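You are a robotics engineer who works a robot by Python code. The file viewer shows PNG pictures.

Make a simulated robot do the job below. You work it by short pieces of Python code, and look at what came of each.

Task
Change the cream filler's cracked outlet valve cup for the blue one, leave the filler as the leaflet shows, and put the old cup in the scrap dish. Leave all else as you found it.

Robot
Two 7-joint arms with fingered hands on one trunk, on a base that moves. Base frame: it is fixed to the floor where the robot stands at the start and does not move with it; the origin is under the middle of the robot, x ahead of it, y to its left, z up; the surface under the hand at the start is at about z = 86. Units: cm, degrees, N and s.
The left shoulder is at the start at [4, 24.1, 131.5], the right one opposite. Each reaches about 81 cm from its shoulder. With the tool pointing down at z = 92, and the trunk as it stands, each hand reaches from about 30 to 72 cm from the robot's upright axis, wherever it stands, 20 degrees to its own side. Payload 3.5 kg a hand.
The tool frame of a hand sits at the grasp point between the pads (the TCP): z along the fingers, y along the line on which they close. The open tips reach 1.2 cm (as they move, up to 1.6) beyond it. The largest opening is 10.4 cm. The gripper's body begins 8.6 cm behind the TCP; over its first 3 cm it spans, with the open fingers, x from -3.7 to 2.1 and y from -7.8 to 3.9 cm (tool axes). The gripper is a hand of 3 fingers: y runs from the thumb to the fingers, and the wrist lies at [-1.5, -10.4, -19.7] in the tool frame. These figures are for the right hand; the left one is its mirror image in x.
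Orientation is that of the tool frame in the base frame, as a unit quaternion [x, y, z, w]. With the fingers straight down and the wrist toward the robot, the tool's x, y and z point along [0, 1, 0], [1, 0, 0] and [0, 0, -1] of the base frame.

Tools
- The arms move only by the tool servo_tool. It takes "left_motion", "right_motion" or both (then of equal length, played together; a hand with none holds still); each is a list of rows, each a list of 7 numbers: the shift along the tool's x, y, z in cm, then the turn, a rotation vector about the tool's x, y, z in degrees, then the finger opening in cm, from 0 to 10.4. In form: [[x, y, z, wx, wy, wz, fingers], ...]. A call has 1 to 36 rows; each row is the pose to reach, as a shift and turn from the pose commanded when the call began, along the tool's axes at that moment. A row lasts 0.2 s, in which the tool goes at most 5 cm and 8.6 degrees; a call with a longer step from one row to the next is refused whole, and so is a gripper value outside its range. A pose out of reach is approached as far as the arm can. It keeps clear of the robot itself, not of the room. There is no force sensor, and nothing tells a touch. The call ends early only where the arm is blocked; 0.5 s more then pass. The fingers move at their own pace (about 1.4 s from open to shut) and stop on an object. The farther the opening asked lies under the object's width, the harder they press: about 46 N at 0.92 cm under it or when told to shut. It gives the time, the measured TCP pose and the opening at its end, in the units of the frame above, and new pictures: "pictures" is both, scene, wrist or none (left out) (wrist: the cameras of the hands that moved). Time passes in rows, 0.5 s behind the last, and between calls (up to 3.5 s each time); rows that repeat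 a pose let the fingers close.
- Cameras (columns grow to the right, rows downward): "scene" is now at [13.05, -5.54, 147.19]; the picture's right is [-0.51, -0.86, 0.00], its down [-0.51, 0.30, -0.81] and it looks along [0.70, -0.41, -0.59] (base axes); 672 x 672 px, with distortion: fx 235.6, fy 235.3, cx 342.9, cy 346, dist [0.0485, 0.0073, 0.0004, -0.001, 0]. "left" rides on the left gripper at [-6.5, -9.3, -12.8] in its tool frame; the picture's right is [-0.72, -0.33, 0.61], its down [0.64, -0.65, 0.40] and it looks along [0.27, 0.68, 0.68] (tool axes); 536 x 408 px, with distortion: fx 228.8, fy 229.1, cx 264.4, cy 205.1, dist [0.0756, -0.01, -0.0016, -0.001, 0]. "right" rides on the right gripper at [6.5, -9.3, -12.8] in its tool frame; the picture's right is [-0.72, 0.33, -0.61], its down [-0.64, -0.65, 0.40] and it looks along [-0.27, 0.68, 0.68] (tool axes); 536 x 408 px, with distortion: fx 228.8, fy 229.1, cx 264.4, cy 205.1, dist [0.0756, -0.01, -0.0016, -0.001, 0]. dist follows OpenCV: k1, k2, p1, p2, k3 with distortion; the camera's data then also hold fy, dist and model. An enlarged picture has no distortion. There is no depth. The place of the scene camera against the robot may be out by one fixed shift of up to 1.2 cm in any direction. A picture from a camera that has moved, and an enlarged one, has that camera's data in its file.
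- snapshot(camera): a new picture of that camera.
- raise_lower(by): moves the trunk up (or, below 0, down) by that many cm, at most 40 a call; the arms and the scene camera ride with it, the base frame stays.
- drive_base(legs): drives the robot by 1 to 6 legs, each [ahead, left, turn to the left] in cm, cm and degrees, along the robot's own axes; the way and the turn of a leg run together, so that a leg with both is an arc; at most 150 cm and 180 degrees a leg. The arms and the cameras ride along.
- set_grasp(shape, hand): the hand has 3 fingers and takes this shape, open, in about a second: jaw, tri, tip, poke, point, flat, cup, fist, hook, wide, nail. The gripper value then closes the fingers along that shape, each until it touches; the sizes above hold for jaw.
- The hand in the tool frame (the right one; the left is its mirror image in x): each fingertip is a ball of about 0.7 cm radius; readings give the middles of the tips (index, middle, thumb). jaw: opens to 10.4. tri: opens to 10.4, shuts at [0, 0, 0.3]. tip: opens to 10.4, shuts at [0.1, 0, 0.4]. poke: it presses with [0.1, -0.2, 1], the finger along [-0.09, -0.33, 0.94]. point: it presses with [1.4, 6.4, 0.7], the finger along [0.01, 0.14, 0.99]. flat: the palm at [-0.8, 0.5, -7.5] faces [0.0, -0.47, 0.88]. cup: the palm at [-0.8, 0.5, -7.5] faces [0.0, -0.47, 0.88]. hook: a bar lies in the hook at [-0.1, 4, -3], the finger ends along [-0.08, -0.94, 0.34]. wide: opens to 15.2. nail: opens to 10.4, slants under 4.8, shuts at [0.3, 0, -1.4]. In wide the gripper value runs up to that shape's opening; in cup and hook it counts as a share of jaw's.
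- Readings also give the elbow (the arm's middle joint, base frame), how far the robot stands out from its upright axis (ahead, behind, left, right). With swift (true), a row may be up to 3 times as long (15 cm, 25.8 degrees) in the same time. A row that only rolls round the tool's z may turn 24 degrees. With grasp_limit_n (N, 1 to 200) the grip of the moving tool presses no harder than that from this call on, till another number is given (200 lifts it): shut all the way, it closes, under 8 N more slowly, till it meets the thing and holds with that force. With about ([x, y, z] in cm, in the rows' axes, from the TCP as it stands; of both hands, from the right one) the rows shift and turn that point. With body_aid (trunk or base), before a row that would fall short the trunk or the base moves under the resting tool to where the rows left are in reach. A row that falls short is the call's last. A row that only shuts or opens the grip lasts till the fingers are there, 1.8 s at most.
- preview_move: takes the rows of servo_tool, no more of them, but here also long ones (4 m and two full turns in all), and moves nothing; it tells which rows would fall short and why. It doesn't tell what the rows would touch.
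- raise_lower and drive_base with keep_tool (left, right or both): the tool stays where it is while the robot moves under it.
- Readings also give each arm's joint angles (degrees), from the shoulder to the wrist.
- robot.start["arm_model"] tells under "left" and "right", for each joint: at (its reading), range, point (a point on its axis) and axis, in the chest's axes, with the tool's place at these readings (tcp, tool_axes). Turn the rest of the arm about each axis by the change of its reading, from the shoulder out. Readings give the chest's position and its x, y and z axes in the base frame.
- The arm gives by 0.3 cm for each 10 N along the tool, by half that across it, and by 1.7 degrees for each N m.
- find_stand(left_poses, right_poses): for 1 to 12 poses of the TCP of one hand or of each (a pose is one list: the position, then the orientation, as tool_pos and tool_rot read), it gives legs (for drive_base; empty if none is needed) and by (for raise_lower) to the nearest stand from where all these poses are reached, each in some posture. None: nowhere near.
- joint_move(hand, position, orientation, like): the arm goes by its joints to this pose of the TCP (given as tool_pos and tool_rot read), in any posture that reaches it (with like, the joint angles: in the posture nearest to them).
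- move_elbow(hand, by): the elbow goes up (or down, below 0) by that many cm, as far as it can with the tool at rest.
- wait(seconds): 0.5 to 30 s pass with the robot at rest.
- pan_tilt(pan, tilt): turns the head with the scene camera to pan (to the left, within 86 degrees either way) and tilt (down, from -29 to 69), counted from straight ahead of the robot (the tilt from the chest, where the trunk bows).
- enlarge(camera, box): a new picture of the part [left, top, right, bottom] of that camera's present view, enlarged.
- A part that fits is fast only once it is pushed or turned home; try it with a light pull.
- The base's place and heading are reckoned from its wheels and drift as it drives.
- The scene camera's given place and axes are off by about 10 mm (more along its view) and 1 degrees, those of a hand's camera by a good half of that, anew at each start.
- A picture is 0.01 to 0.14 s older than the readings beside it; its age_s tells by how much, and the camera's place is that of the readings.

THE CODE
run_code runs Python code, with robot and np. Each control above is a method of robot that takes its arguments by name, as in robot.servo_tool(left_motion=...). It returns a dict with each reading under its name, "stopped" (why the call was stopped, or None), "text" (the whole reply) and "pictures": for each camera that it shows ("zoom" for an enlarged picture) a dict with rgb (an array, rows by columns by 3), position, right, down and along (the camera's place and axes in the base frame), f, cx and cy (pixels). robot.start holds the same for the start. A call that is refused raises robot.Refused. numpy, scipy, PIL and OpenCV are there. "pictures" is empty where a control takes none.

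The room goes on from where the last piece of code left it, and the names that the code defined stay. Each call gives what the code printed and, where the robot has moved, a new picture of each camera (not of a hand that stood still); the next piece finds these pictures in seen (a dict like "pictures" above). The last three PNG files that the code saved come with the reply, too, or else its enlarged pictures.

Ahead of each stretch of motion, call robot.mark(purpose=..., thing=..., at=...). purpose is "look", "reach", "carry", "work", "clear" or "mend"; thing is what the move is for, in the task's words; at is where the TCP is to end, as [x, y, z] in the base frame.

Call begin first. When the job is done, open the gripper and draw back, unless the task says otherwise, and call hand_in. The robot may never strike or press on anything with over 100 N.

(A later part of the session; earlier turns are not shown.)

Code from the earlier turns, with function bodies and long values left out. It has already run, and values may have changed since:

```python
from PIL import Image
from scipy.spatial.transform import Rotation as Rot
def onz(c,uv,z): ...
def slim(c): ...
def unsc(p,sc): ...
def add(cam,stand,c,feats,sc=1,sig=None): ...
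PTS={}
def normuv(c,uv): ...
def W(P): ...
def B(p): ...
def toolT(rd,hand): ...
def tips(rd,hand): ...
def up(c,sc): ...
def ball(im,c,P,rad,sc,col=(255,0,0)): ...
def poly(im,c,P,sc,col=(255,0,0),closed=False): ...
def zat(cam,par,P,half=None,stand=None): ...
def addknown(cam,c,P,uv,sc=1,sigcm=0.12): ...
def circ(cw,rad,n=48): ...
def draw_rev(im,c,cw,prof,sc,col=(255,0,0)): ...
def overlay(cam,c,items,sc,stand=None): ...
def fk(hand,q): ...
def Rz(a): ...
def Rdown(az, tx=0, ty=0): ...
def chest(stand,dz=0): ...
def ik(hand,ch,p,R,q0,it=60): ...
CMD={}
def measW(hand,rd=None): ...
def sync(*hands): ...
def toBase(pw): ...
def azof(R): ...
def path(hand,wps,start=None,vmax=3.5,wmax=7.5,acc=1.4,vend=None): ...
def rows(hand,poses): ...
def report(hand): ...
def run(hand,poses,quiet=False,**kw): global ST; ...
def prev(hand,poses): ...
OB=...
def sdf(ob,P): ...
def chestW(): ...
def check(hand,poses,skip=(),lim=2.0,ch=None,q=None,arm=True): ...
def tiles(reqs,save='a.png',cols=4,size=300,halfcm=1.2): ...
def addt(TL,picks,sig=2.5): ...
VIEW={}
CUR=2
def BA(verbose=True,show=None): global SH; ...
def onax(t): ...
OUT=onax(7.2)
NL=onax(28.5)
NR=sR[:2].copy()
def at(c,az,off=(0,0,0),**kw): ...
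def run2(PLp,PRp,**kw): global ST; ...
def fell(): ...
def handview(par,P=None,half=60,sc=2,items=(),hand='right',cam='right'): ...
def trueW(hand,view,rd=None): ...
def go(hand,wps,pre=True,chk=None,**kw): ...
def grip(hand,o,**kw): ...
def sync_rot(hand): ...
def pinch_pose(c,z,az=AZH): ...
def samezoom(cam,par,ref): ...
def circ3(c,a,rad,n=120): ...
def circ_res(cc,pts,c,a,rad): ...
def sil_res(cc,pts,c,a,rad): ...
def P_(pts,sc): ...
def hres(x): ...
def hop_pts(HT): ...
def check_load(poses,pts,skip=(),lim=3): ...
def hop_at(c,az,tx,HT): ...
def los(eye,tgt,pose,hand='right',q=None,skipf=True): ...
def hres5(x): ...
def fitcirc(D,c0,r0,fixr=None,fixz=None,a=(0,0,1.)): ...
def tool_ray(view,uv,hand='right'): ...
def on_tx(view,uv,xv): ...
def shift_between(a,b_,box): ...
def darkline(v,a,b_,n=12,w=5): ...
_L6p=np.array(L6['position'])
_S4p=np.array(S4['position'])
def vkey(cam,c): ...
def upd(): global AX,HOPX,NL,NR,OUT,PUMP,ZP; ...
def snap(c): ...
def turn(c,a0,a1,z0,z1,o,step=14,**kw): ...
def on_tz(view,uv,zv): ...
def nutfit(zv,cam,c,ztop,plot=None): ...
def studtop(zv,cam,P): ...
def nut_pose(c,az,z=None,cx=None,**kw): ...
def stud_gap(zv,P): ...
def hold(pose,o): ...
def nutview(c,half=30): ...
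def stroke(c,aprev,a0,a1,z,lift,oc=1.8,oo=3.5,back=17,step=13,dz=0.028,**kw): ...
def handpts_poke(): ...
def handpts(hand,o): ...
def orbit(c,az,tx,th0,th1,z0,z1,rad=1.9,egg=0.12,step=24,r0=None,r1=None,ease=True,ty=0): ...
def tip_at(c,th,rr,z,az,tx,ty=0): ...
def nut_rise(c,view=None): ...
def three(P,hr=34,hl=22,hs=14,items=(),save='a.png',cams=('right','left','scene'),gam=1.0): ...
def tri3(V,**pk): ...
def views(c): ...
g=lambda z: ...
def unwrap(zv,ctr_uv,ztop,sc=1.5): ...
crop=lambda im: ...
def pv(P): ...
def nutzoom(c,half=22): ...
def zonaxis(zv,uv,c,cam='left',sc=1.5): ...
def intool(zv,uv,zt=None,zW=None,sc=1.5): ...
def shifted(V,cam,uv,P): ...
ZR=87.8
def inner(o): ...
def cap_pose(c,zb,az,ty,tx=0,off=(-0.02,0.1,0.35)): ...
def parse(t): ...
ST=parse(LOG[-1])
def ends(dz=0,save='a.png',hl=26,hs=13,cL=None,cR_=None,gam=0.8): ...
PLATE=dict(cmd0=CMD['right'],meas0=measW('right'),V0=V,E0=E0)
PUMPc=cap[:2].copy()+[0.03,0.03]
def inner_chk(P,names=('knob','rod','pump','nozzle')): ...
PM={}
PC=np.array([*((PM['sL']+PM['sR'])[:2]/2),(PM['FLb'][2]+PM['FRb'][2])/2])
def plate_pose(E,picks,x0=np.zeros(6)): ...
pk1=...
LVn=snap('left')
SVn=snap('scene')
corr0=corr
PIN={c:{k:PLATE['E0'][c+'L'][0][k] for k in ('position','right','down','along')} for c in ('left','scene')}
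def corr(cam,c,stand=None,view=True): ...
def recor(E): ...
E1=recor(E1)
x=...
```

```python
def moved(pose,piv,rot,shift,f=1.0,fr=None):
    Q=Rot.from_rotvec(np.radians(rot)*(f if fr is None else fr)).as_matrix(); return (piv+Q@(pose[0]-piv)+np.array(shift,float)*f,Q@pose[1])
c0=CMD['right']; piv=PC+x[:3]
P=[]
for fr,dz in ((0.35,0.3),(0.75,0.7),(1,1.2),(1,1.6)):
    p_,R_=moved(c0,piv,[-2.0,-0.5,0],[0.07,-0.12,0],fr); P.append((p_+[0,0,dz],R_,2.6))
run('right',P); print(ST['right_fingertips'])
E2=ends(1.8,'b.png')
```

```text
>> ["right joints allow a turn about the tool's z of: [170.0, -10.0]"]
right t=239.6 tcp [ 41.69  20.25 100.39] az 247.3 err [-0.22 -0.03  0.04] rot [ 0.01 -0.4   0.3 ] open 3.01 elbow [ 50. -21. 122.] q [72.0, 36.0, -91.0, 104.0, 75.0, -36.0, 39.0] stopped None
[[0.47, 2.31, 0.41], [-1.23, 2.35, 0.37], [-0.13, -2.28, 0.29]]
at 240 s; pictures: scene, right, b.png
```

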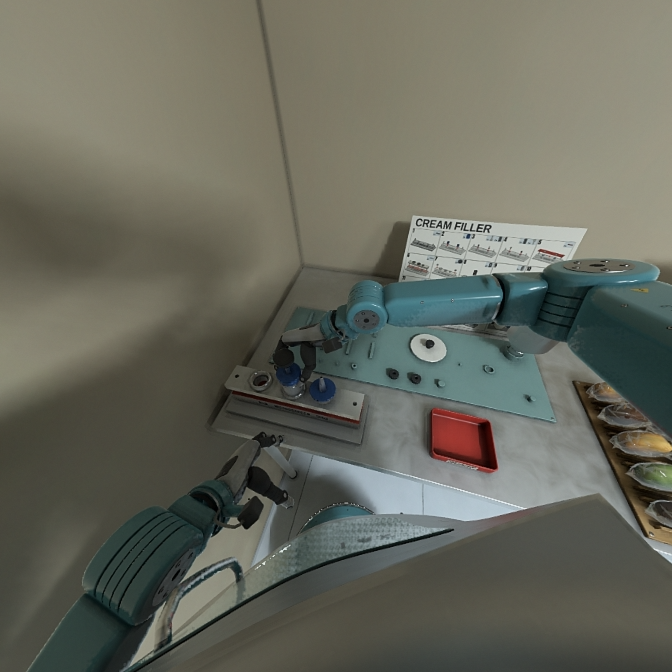

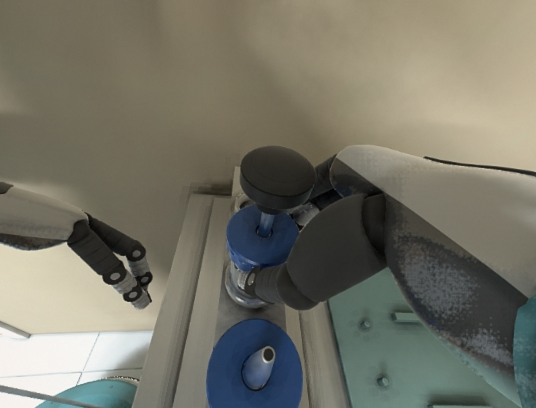

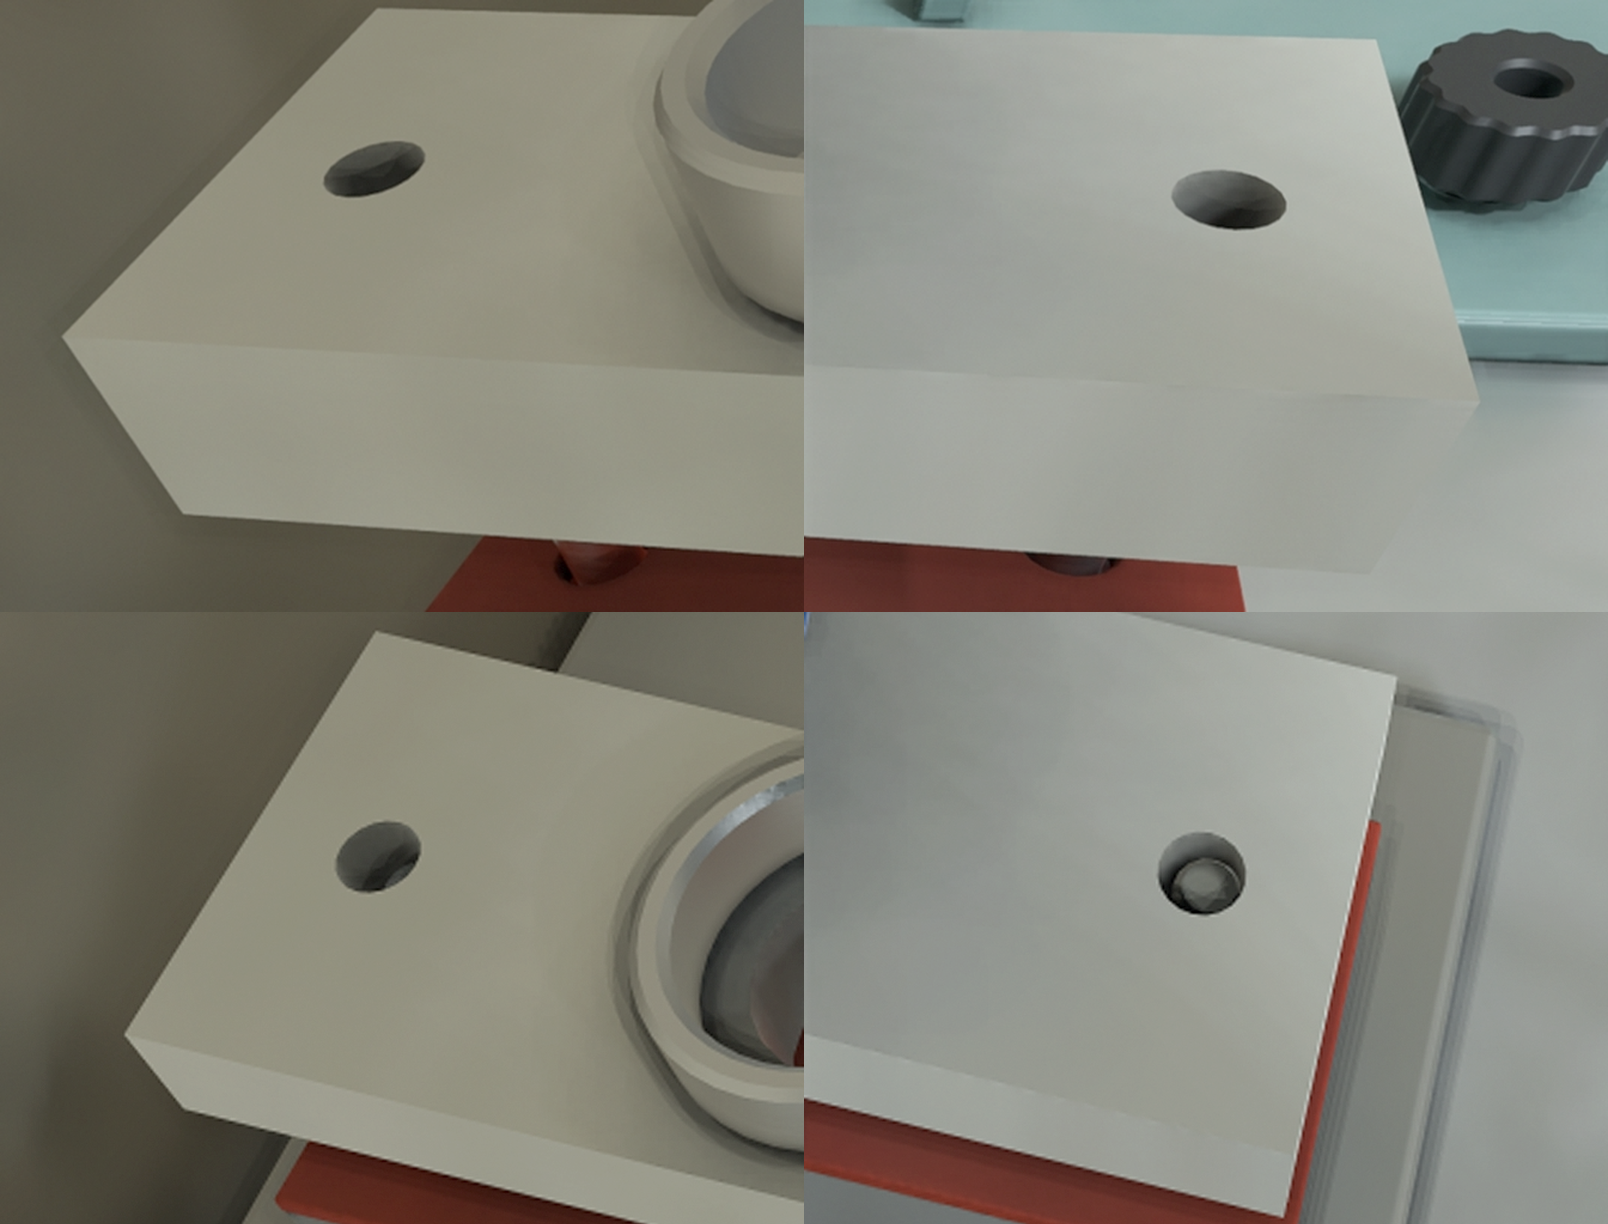

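```python
x=plate_pose(E2,dict(leftL=dict(FL=(62,336),BL=(377,8),FLb=(183,514),hL=(374,169)),leftR=dict(FR=(1480,401),BR=(1376,39),FRb=(1371,573),hR=(1229,200)),sceneL=dict(FL=(124,1034),BL=(376,631),FLb=(184,1108),hL=(378,857)),sceneR=dict(FR=(1293,1154),BR=(1397,676),hR=(1202,873))))
PLATE['free']=dict(x=x,cmd=CMD['right'],meas=measW('right'))
```

```text
shift [-0.09  0.12  2.29] rot [ 0.52 -0.12 -0.08] rms px 1.6 max 4.1
 hole L lower end vs stud top [-0.08  0.15 -0.96]
 hole R lower end vs stud top [-0.13  0.06 -1.25]
at 240 s; pictures: none, as the robot has not moved
```

```python
p,R=CMD['right']; cen=PC+x[:3]; tgt=np.array([62.6,15.7,ZR]); d=tgt-cen
pe,Re=moved((p+d,R),tgt,[-0.4,0,0],[0,0,0])
robot.mark(purpose='carry',thing='top plate',at=toBase(pe))
wps=[dict(p=p+[0.08,-0.08,1.6],v=0.6,b=0.3),dict(p=p+[0.1,-0.1,3.6],v=1.2,b=1.2),dict(p=p+[9,-2,3.6],b=5,v=2.6),dict(p=pe+[0,0,4.5],R=Re,b=3.5,v=2.6),dict(p=pe+[0,0,1.0],v=1.4,b=0.3),dict(p=pe+[0,0,0.1],v=0.45)]
P=path('right',wps,acc=0.6)
g_=np.array([(a_,b_,0) for a_ in (-2.8,0,2.8) for b_ in np.linspace(-15.85,15.85,33)]); Q=np.stack([[AX[1],-AX[0],0],[AX[0],AX[1],0],[0,0,1]],1)
PLPTS=((cen+g_@Q.T)-p)@R
OB['valves']=('b',40,43.6,12,29.5,86,92.6)
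check_load(P[4:],PLPTS,skip=('pump','knob','barrel','nozzle','rod','disc','union','body','neck'))
go('right',wps,acc=0.6,chk=('pump','knob','barrel','nozzle','rod','disc','union','body','neck'))
print(ST['right_fingertips'])
E3=ends(ZR-PC[2],'b.png',cL=NL+(tgt-PC)[:2],cR_=NR+(tgt-PC)[:2],hl=16,hs=11)
```

```text
load clearances {'nutR': (2.44, 0), 'nutL': (2.45, 0), 'mat': (0.89, 14), 'table': (1.59, 14)}
19 rows; clearances {} ik err 0.02 end q [67.0, 24.0, -75.0, 41.0, 117.0, -57.0, -31.0]
>> ["right joints allow a turn about the tool's z of: [100.0, -10.0]"]
right t=243.8 tcp [62.66 15.42 95.08] az 246.8 err [-0.16  0.    0.07] rot [ 0.06 -0.34 -0.13] open 3.0 elbow [ 49. -15. 119.] q [66.0, 24.0, -73.0, 42.0, 115.0, -57.0, -30.0] stopped None
[[0.47, 2.31, 0.41], [-1.23, 2.35, 0.37], [-0.06, -2.19, 0.26]]
at 244 s; pictures: scene, right, b.png
```

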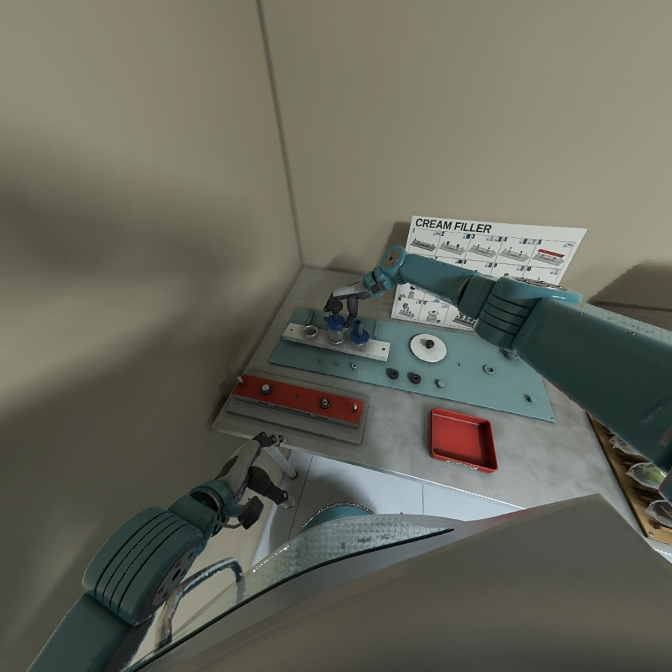

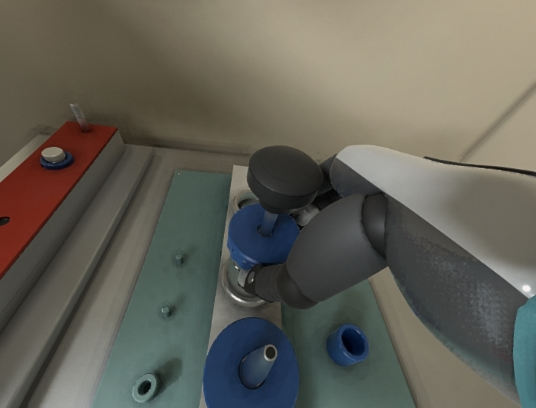

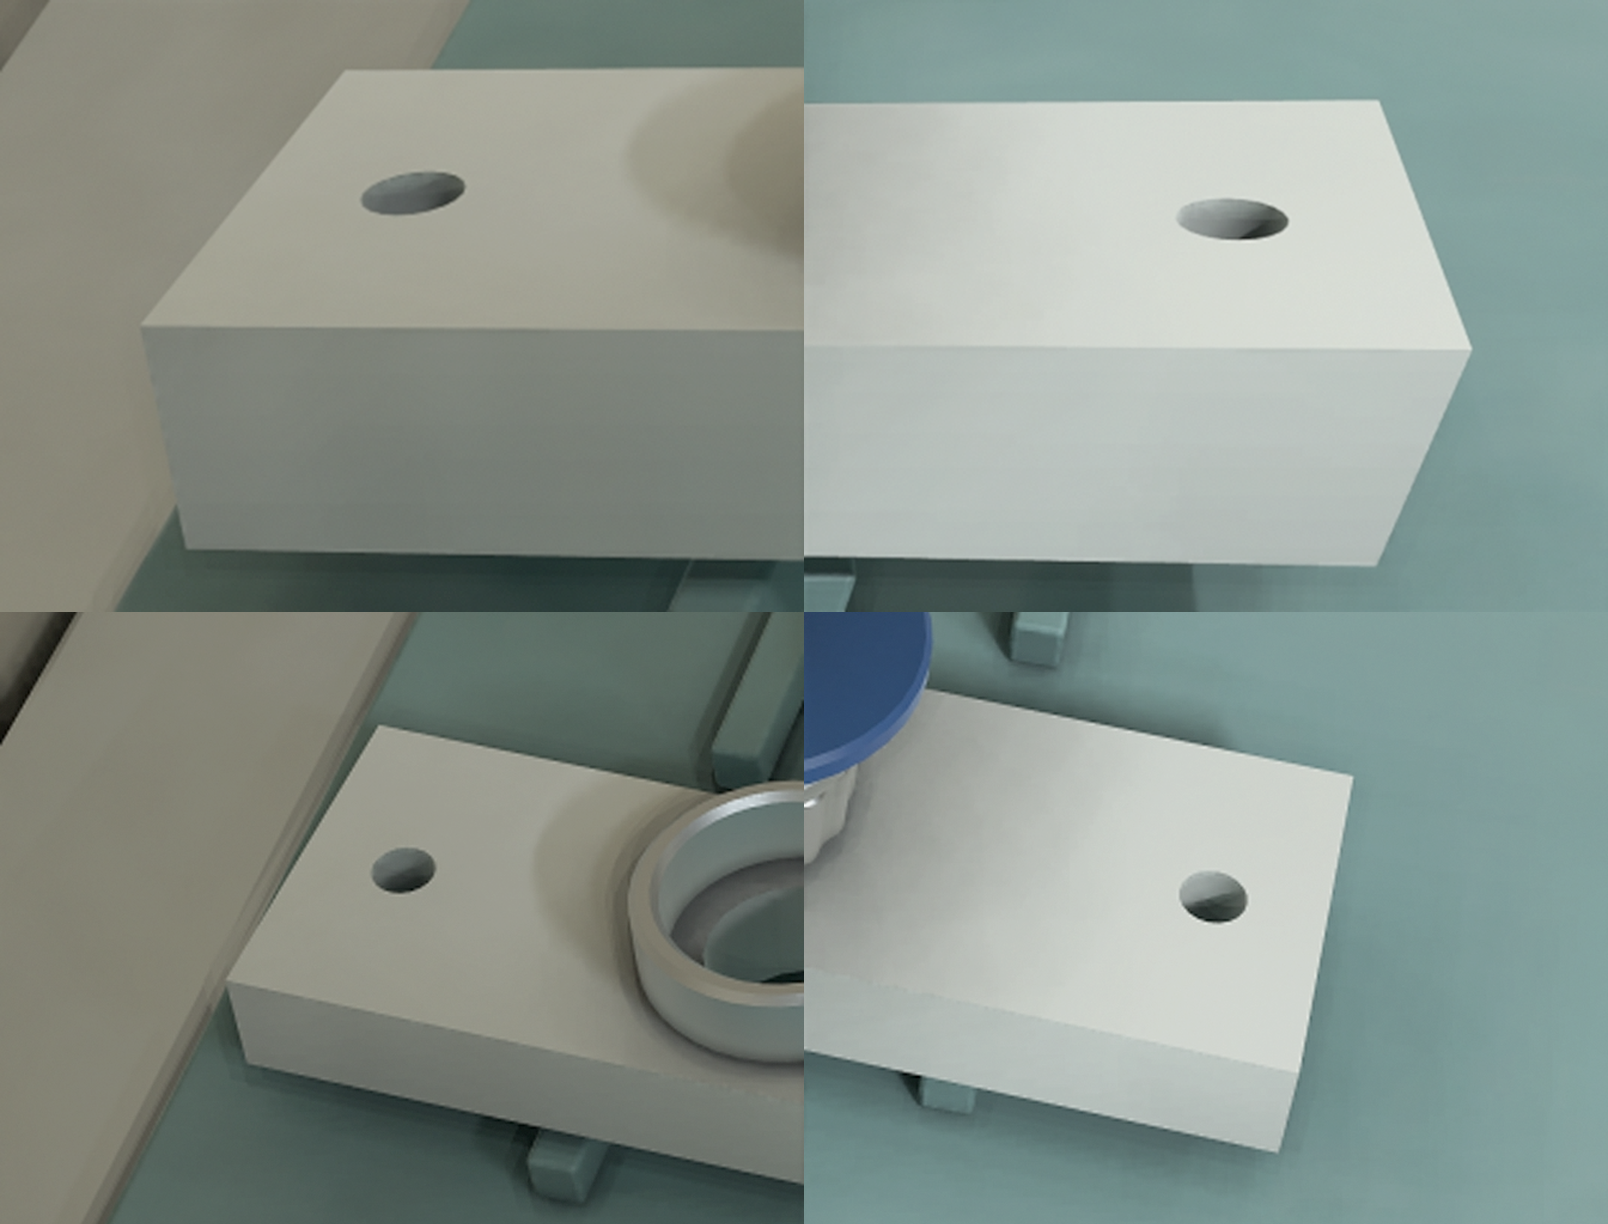

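```python
x3=plate_pose(E3,dict(leftL=dict(FL=(142,325),BL=(346,70),FLb=(186,549),hL=(413,193)),leftR=dict(FR=(1472,349),BR=(1379,100),FRb=(1377,565),hR=(1232,219)),sceneL=dict(FL=(227,980),BL=(380,725),FLb=(247,1063),hL=(404,870)),sceneR=dict(FR=(1298,1073),BR=(1353,776),FRb=(1278,1152),hR=(1213,897))),x0=np.r_[tgt-PC,0,0,0])
print('underside z',PC[2]+x3[2])
V=three(np.array([*OUT,91.6]),hl=30,hs=13,cams=('left','scene'),gam=0.75)
V2=three(np.array([42.07,28.4,91.6]),hl=30,hs=13,cams=('left','scene'),gam=0.75,save='b.png')
```

```text
shift [20.42 -4.74 -2.89] rot [ 0.08  3.22 -1.11] rms px 2.4 max 4.5
 hole L lower end vs stud top [20.69 -4.72 -6.28]
 hole R lower end vs stud top [20.12 -4.79 -6.28]
underside z 88.06490583521172
at 244 s; pictures: a.png, b.png
```

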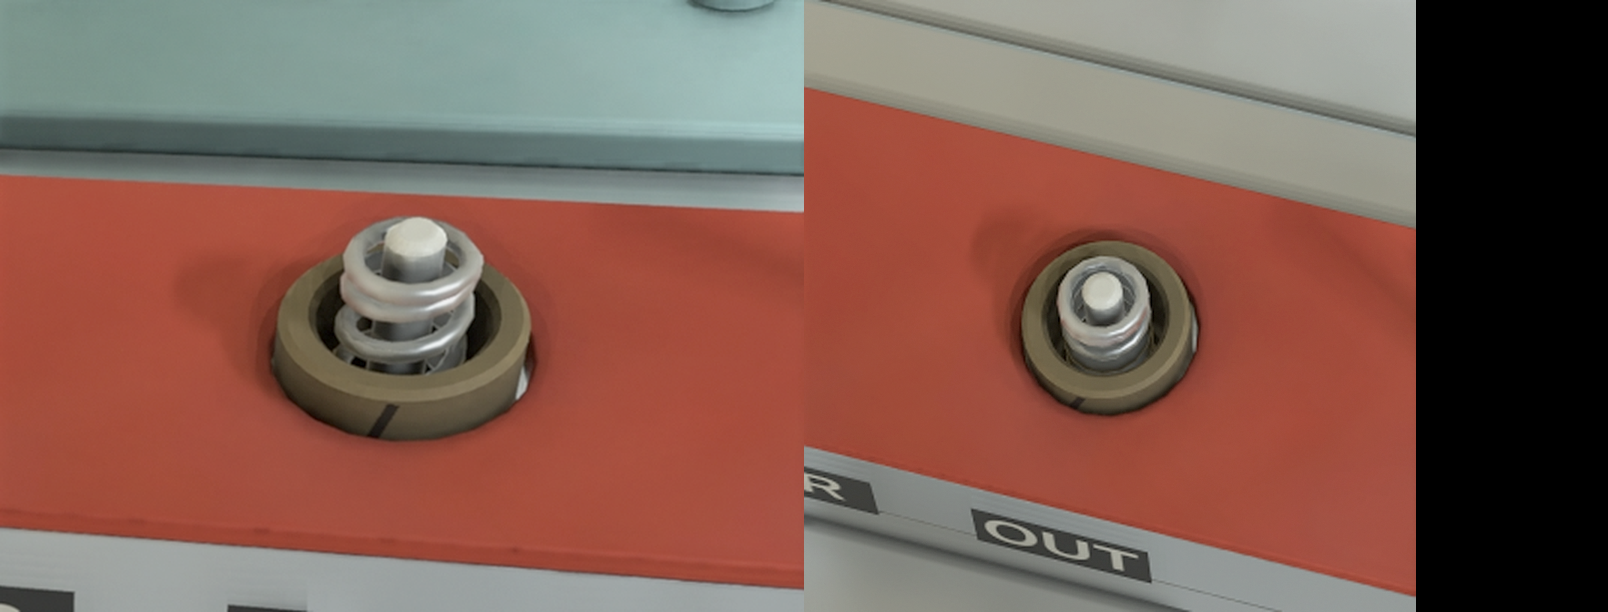

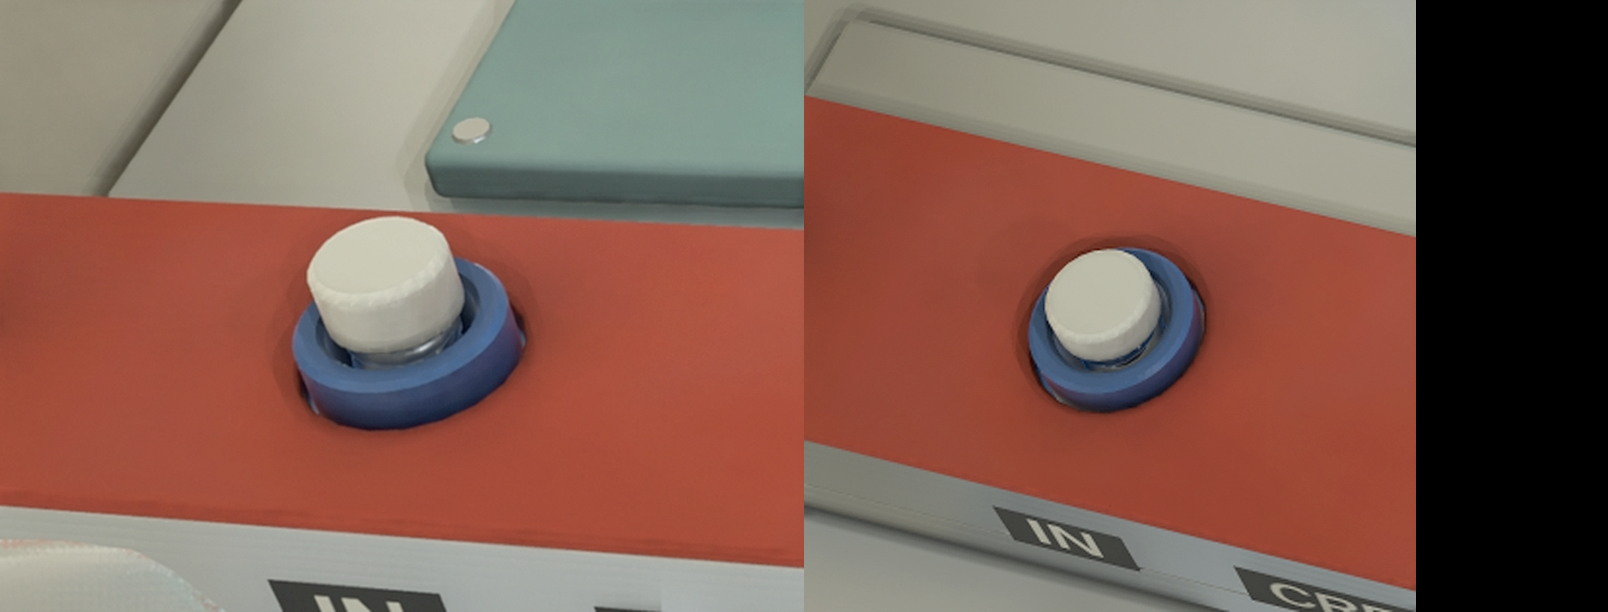

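```python
c0=CMD['right']; piv=PC+x3[:3]
P=[]
for f in (0.5,1.0):
    p_,R_=moved(c0,piv,[0,-2.2,0],[0,0,-0.36],f); P.append((p_,R_,2.6))
run('right',P,quiet=True)
PLATE['park']=dict(cmd=CMD['right'],meas=measW('right'),tips=ST['right_fingertips'])
robot.mark(purpose='clear',thing='top plate',at=toBase(p_))
run('right',[(p_,R_,5.8)])
E3=ends(ZR-PC[2],'b.png',cL=NL+(tgt-PC)[:2],cR_=NR+(tgt-PC)[:2],hl=16,hs=11)
Vp=three(np.array([62.3,15.7,96]),hr=85,hl=36,hs=30,gam=0.8,save='c.png')
```

```text
>> ["right joints allow a turn about the tool's z of: [110.0, -10.0]"]
>> ["right joints allow a turn about the tool's z of: [100.0, -10.0]"]
right t=246.4 tcp [62.44 15.34 94.61] az 246.9 err [-0.11 -0.07 -0.06] rot [-0.25  0.07 -0.03] open 5.75 elbow [ 48. -16. 119.] q [66.0, 25.0, -73.0, 45.0, 113.0, -55.0, -29.0] stopped None
at 246 s; pictures: scene, right, b.png, c.png
```

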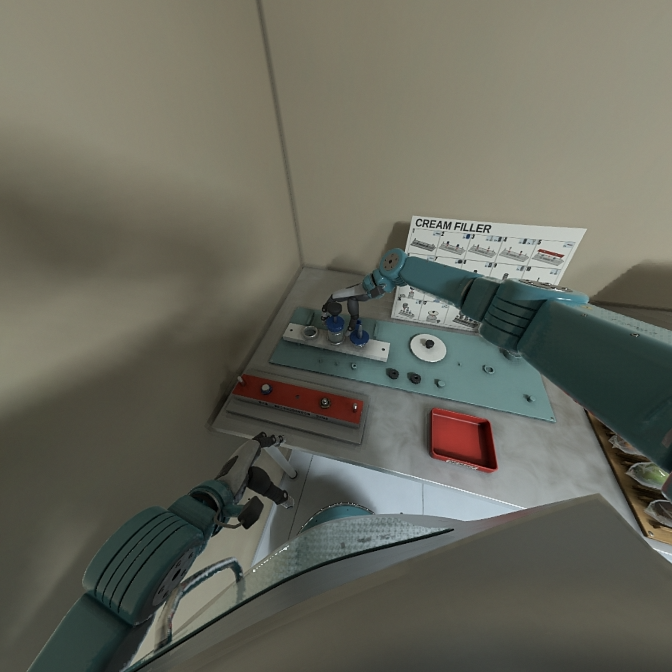

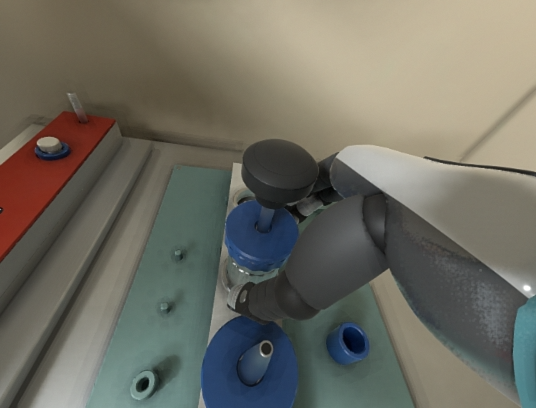

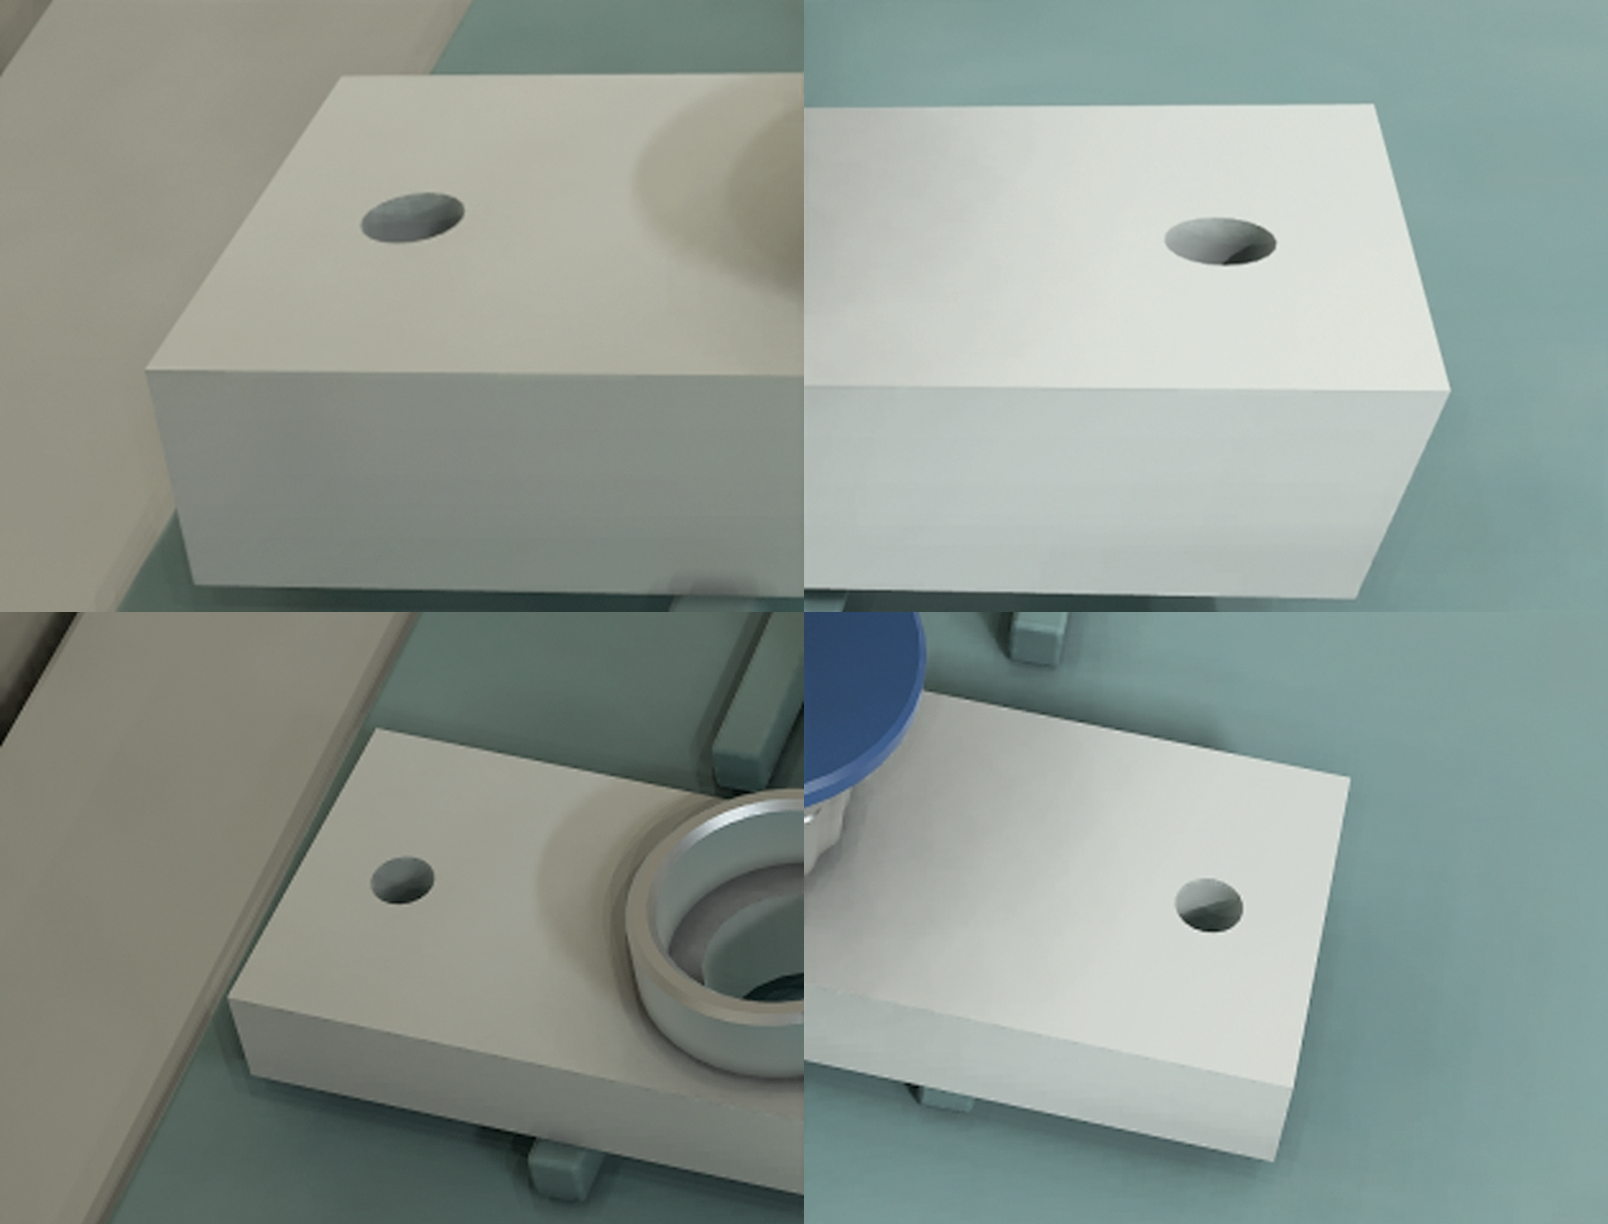

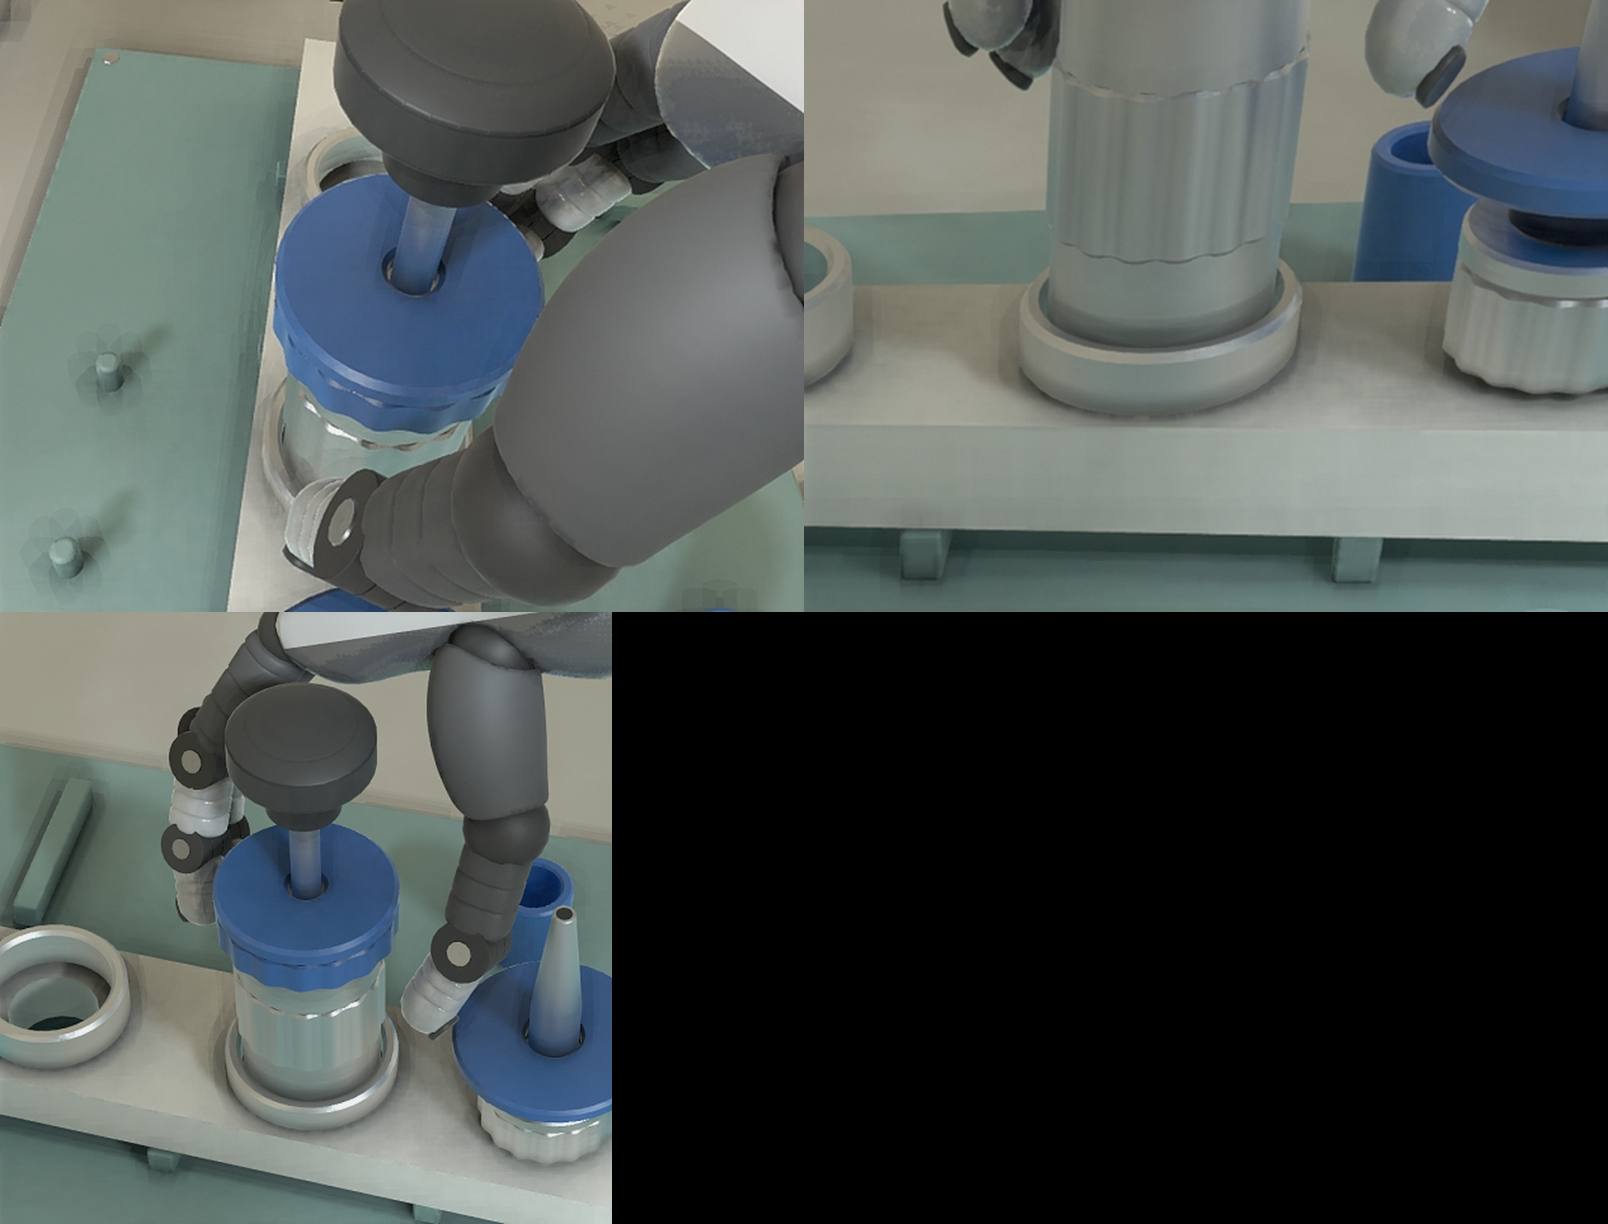

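```python
x3=plate_pose(E3,dict(leftL=dict(FL=(146,370),BL=(341,76),FLb=(195,585),hL=(413,217)),leftR=dict(FR=(1450,391),BR=(1375,104),FRb=(1356,598),hR=(1220,241)),sceneL=dict(FL=(229,997),BL=(377,728),FLb=(251,1075),hL=(402,880)),sceneR=dict(FR=(1293,1087),BR=(1350,777),FRb=(1273,1162),hR=(1209,905))),x0=x3)
capP=tri3(Vp,right=(413,270),scene=(306,886)); nozP=None
PLATE['x_park']=x3; PLATE['capP']=capP; PLATE['rel']=dict(cmd=CMD['right'],meas=measW('right'),tool=intool(Vp['right'][2],(413,270),zW=capP[2]))
print(PLATE['rel']['tool'])
V=three(np.array([*OUT,91.9]),hl=17,hs=7,cams=('left','scene'),gam=0.75)
```

```text
shift [20.49 -4.71 -3.07] rot [-0.07  0.06 -1.03] rms px 2.4 max 4.9
 hole L lower end vs stud top [20.73 -4.7  -6.46]
 hole R lower end vs stud top [20.2  -4.76 -6.46]
tri [62.31 15.8  97.11] [0.05, 0.05]
[ 1.49  0.37 -2.04]
at 246 s; pictures: a.png
```

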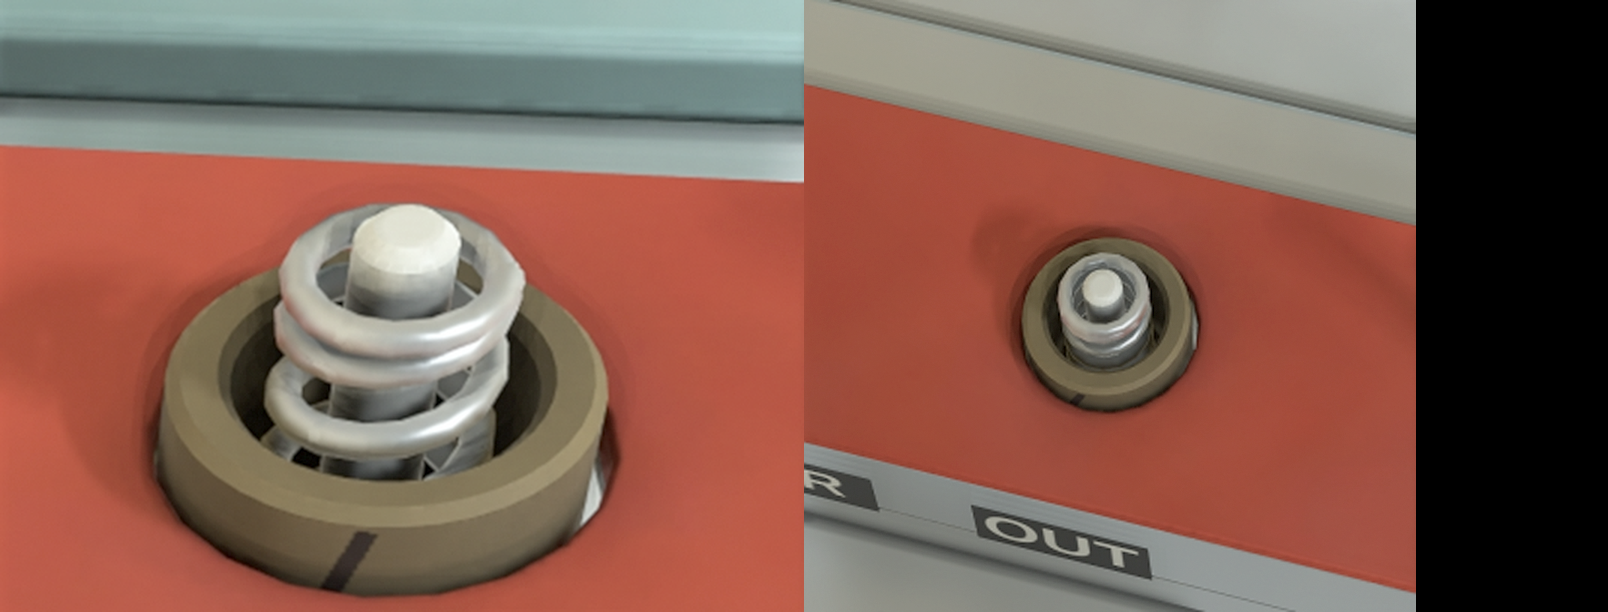

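```python
stem=tri3(V,left=(408,227),scene=(1102,284)); spr=tri3(V,left=(402,272),scene=(1103,293)); rim=tri3(V,left=(386,376),scene=(1107,315))
cc,ff,_=V['left']
for n,a_,b_,z in (('stem',(351,250),(461,250),stem[2]),('spring',(279,275),(525,275),spr[2]),('springID',(316,270),(485,275),spr[2]),('cup',(163,385),(608,385),rim[2]),('bore',(232,378),(541,378),rim[2]),('chamf',(218,378),(557,378),rim[2])):
    print(n,np.linalg.norm(onz(cc,ff(a_),B((0,0,z))[2])-onz(cc,ff(b_),B((0,0,z))[2])))
ZG=PC[2]
items=[(rim[:2],[(1.17,rim[2]),(0.9,rim[2]),(1.22,ZG),(1.35,ZG)]),(stem[:2],[(0.2,stem[2])]),(spr[:2],[(0.56,spr[2])])]
V=three(np.array([*OUT,91.7]),hl=19,hs=13,cams=('left','scene'),gam=0.75,items=items)
zb=zat('right',snap('right'),B((70.56,10.7,88.6)),half=30); Image.fromarray(np.clip((up(zb,2)/255.)**0.6*255,0,255).astype(np.uint8)).save('b.png')
```

```text
tri [41.52 13.52 92.45] [0.0, 0.0]
tri [41.5  13.51 92.16] [0.0, 0.0]
tri [41.47 13.5  91.47] [0.01, 0.01]
stem 0.6102208797515998
spring 1.383544067809959
springID 0.9515066067998833
cup 2.560562148038031
bore 1.7802944109571395
chamf 1.9530104238403805
at 246 s; pictures: a.png, b.png
```

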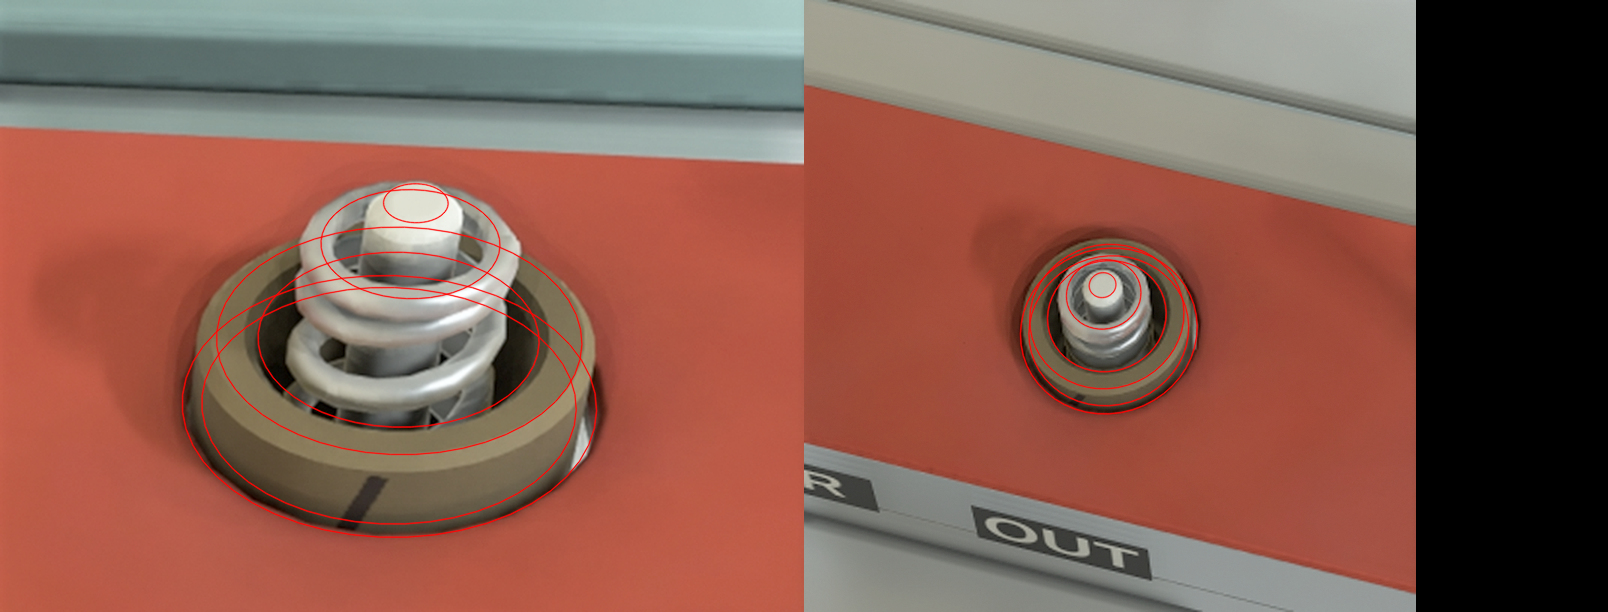

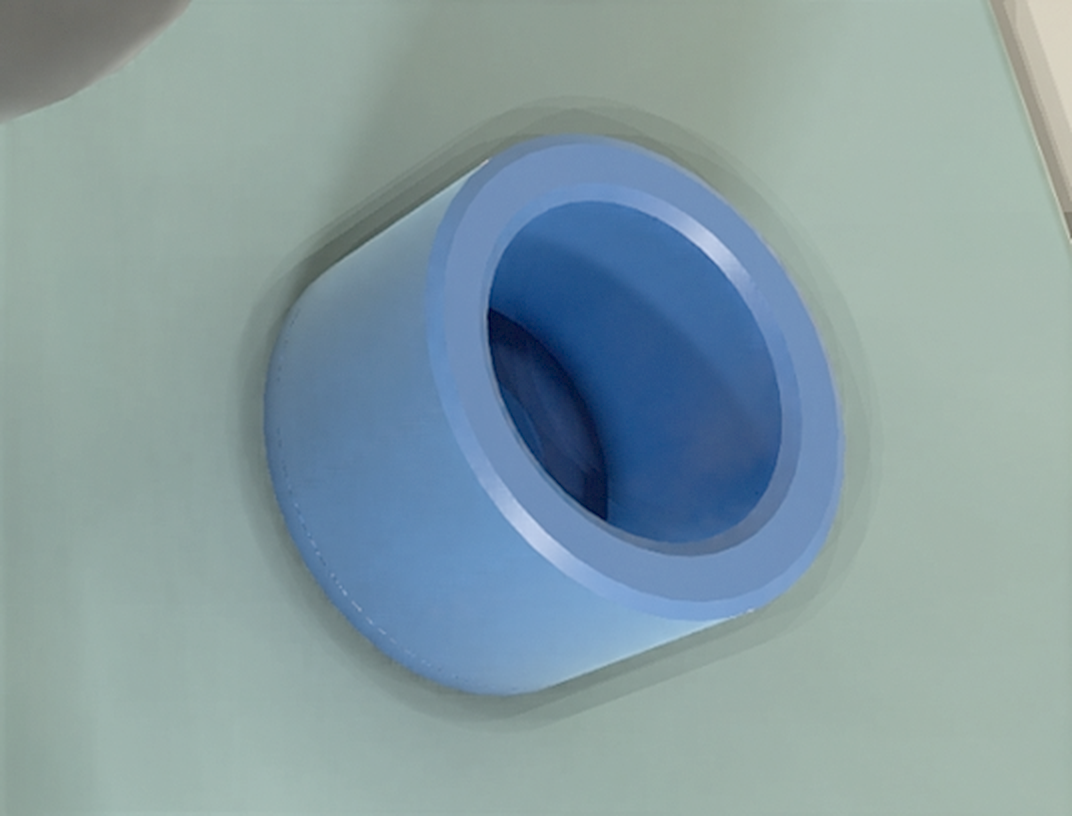

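```python
OUTc=np.array([41.49,13.51]); ZRIM=91.49; ZG=90.96
def Tp(x,P): return PC+Rot.from_rotvec(np.radians(x[3:])).apply(np.array(P,float)-PC)+x[:3]
OB0=dict(OB)
PP=Tp(x3,(*PUMPc,92))[:2]; NZ=Tp(x3,(41.5,13.48,92))[:2]; HP=Tp(x3,(42.07,28.45,92))[:2]; dz=x3[2]-0.08; print(PP,NZ,HP,capP)
for n,c in (('knob',PP),('pump',PP),('barrel',PP),('rod',PP),('nozzle',NZ),('disc',NZ),('union',NZ),('neck',HP)):
    o=OB0[n]; OB[n]=('c',c[0],c[1],o[3],o[4]+dz,o[5]+dz)
OB['plate']=('b',59.0,65.8,-0.2,31.8,87,89.65); OB['body']=('b',38.4,45.1,4.6,36.3,86,ZG); OB.pop('valves')
OB['inV']=('c',42.07,28.45,1.3,90,92.6); OB['outcup']=('c',*OUTc,1.28,90,ZRIM); OB['cupB']=('c',70.56,10.7,1.28,86,89.75)
p,R=CMD['right']; AZV=266
wH=at((*OUTc,97.3),AZV)
wps=[dict(p=p+[0,0,2],o=6.5,b=1),dict(p=p+[-0.1,0,11],R=Rdown(250,ty=22),o=6.5,b=2),dict(p=(50,14,104.5),R=Rdown(260,ty=6),o=7.5,b=5),dict(wH,o=8)]
P=path('right',wps,vmax=4); check('right',P,lim=1.6); inner_chk(P[:8],names=('knob',)); pv(P)
for c,z in ((OUTc,92.5),((55.32,13.81),89.8),((55.32,13.81),95),((70.56,10.7),91),((70.56,10.7),100)):
    for az in (250,266):
        w=at((*c,z),az); print(c,z,az,end=' '); check('right',[(w['p'],w['R'],1.5)],lim=2,skip=('outcup','body','cupB','mat','table'))
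```

```text
[62.18 15.75] [61.86  8.77] [62.7  23.73] [62.31 15.8  97.11]
12 rows; clearances {'knob': (1.29, 'fing', 1), 'pump': (0.45, 'fing', 0), 'nozzle': (0.6, 'thumb', 0), 'disc': (1.44, 'thumb', 0), 'barrel': (0.85, 'fing', 0)} ik err 0.02 end q [71.0, 41.0, -95.0, 121.0, 46.0, -50.0, 32.0]
{'knob': [0.68, 1.39, 1.86, 4.4, 4.93, 5.02, 6.69, 9.14]}
every row is in reach
right fingertips at the last pose, as now bent (base frame): [[59.7, -13.0, 96.8], [61.2, -13.8, 96.8], [56.7, -19.7, 96.9]]
[41.49 13.51] 92.5 250 1 rows; clearances {} ik err 0.0 end q [59.0, 38.0, -92.0, 119.0, 27.0, -58.0, 51.0]
[41.49 13.51] 92.5 266 1 rows; clearances {} ik err 0.0 end q [62.0, 40.0, -93.0, 115.0, 41.0, -46.0, 29.0]
(55.32, 13.81) 89.8 250 1 rows; clearances {'knob': (1.65, 'palm', 0), 'pump': (1.11, 'fing', 0), 'barrel': (1.58, 'fing', 0), 'plate': (1.21, 'fing', 0)} ik err 0.0 end q [66.0, 37.0, -94.0, 91.0, 51.0, -36.0, 26.0]
(55.32, 13.81) 89.8 266 1 rows; clearances {'knob': (1.87, 'palm', 0), 'pump': (1.76, 'palm', 0), 'plate': (1.78, 'fing', 0)} ik err 0.0 end q [66.0, 37.0, -91.0, 84.0, 76.0, -34.0, -11.0]
(55.32, 13.81) 95 250 1 rows; clearances {'knob': (1.7, 'fing', 0), 'pump': (1.37, 'fing', 0)} ik err 0.02 end q [72.0, 40.0, -94.0, 98.0, 55.0, -41.0, 27.0]
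(55.32, 13.81) 95 266 1 rows; clearances {'knob': (1.95, 'palm', 0)} ik err 0.01 end q [71.0, 40.0, -90.0, 91.0, 76.0, -39.0, -6.0]
(70.56, 10.7) 91 250 1 rows; clearances {} ik err 0.01 end q [68.0, 29.0, -82.0, 49.0, 96.0, -39.0, -33.0]
(70.56, 10.7) 91 266 1 rows; clearances {} ik err 0.01 end q [68.0, 20.0, -73.0, 29.0, 107.0, -53.0, -67.0]
(70.56, 10.7) 100 250 1 rows; clearances {} ik err 0.0 end q [77.0, 36.0, -84.0, 63.0, 92.0, -46.0, -21.0]
(70.56, 10.7) 100 266 1 rows; clearances {} ik err 0.0 end q [75.0, 31.0, -76.0, 50.0, 103.0, -56.0, -50.0]
at 246 s; pictures: scene
```

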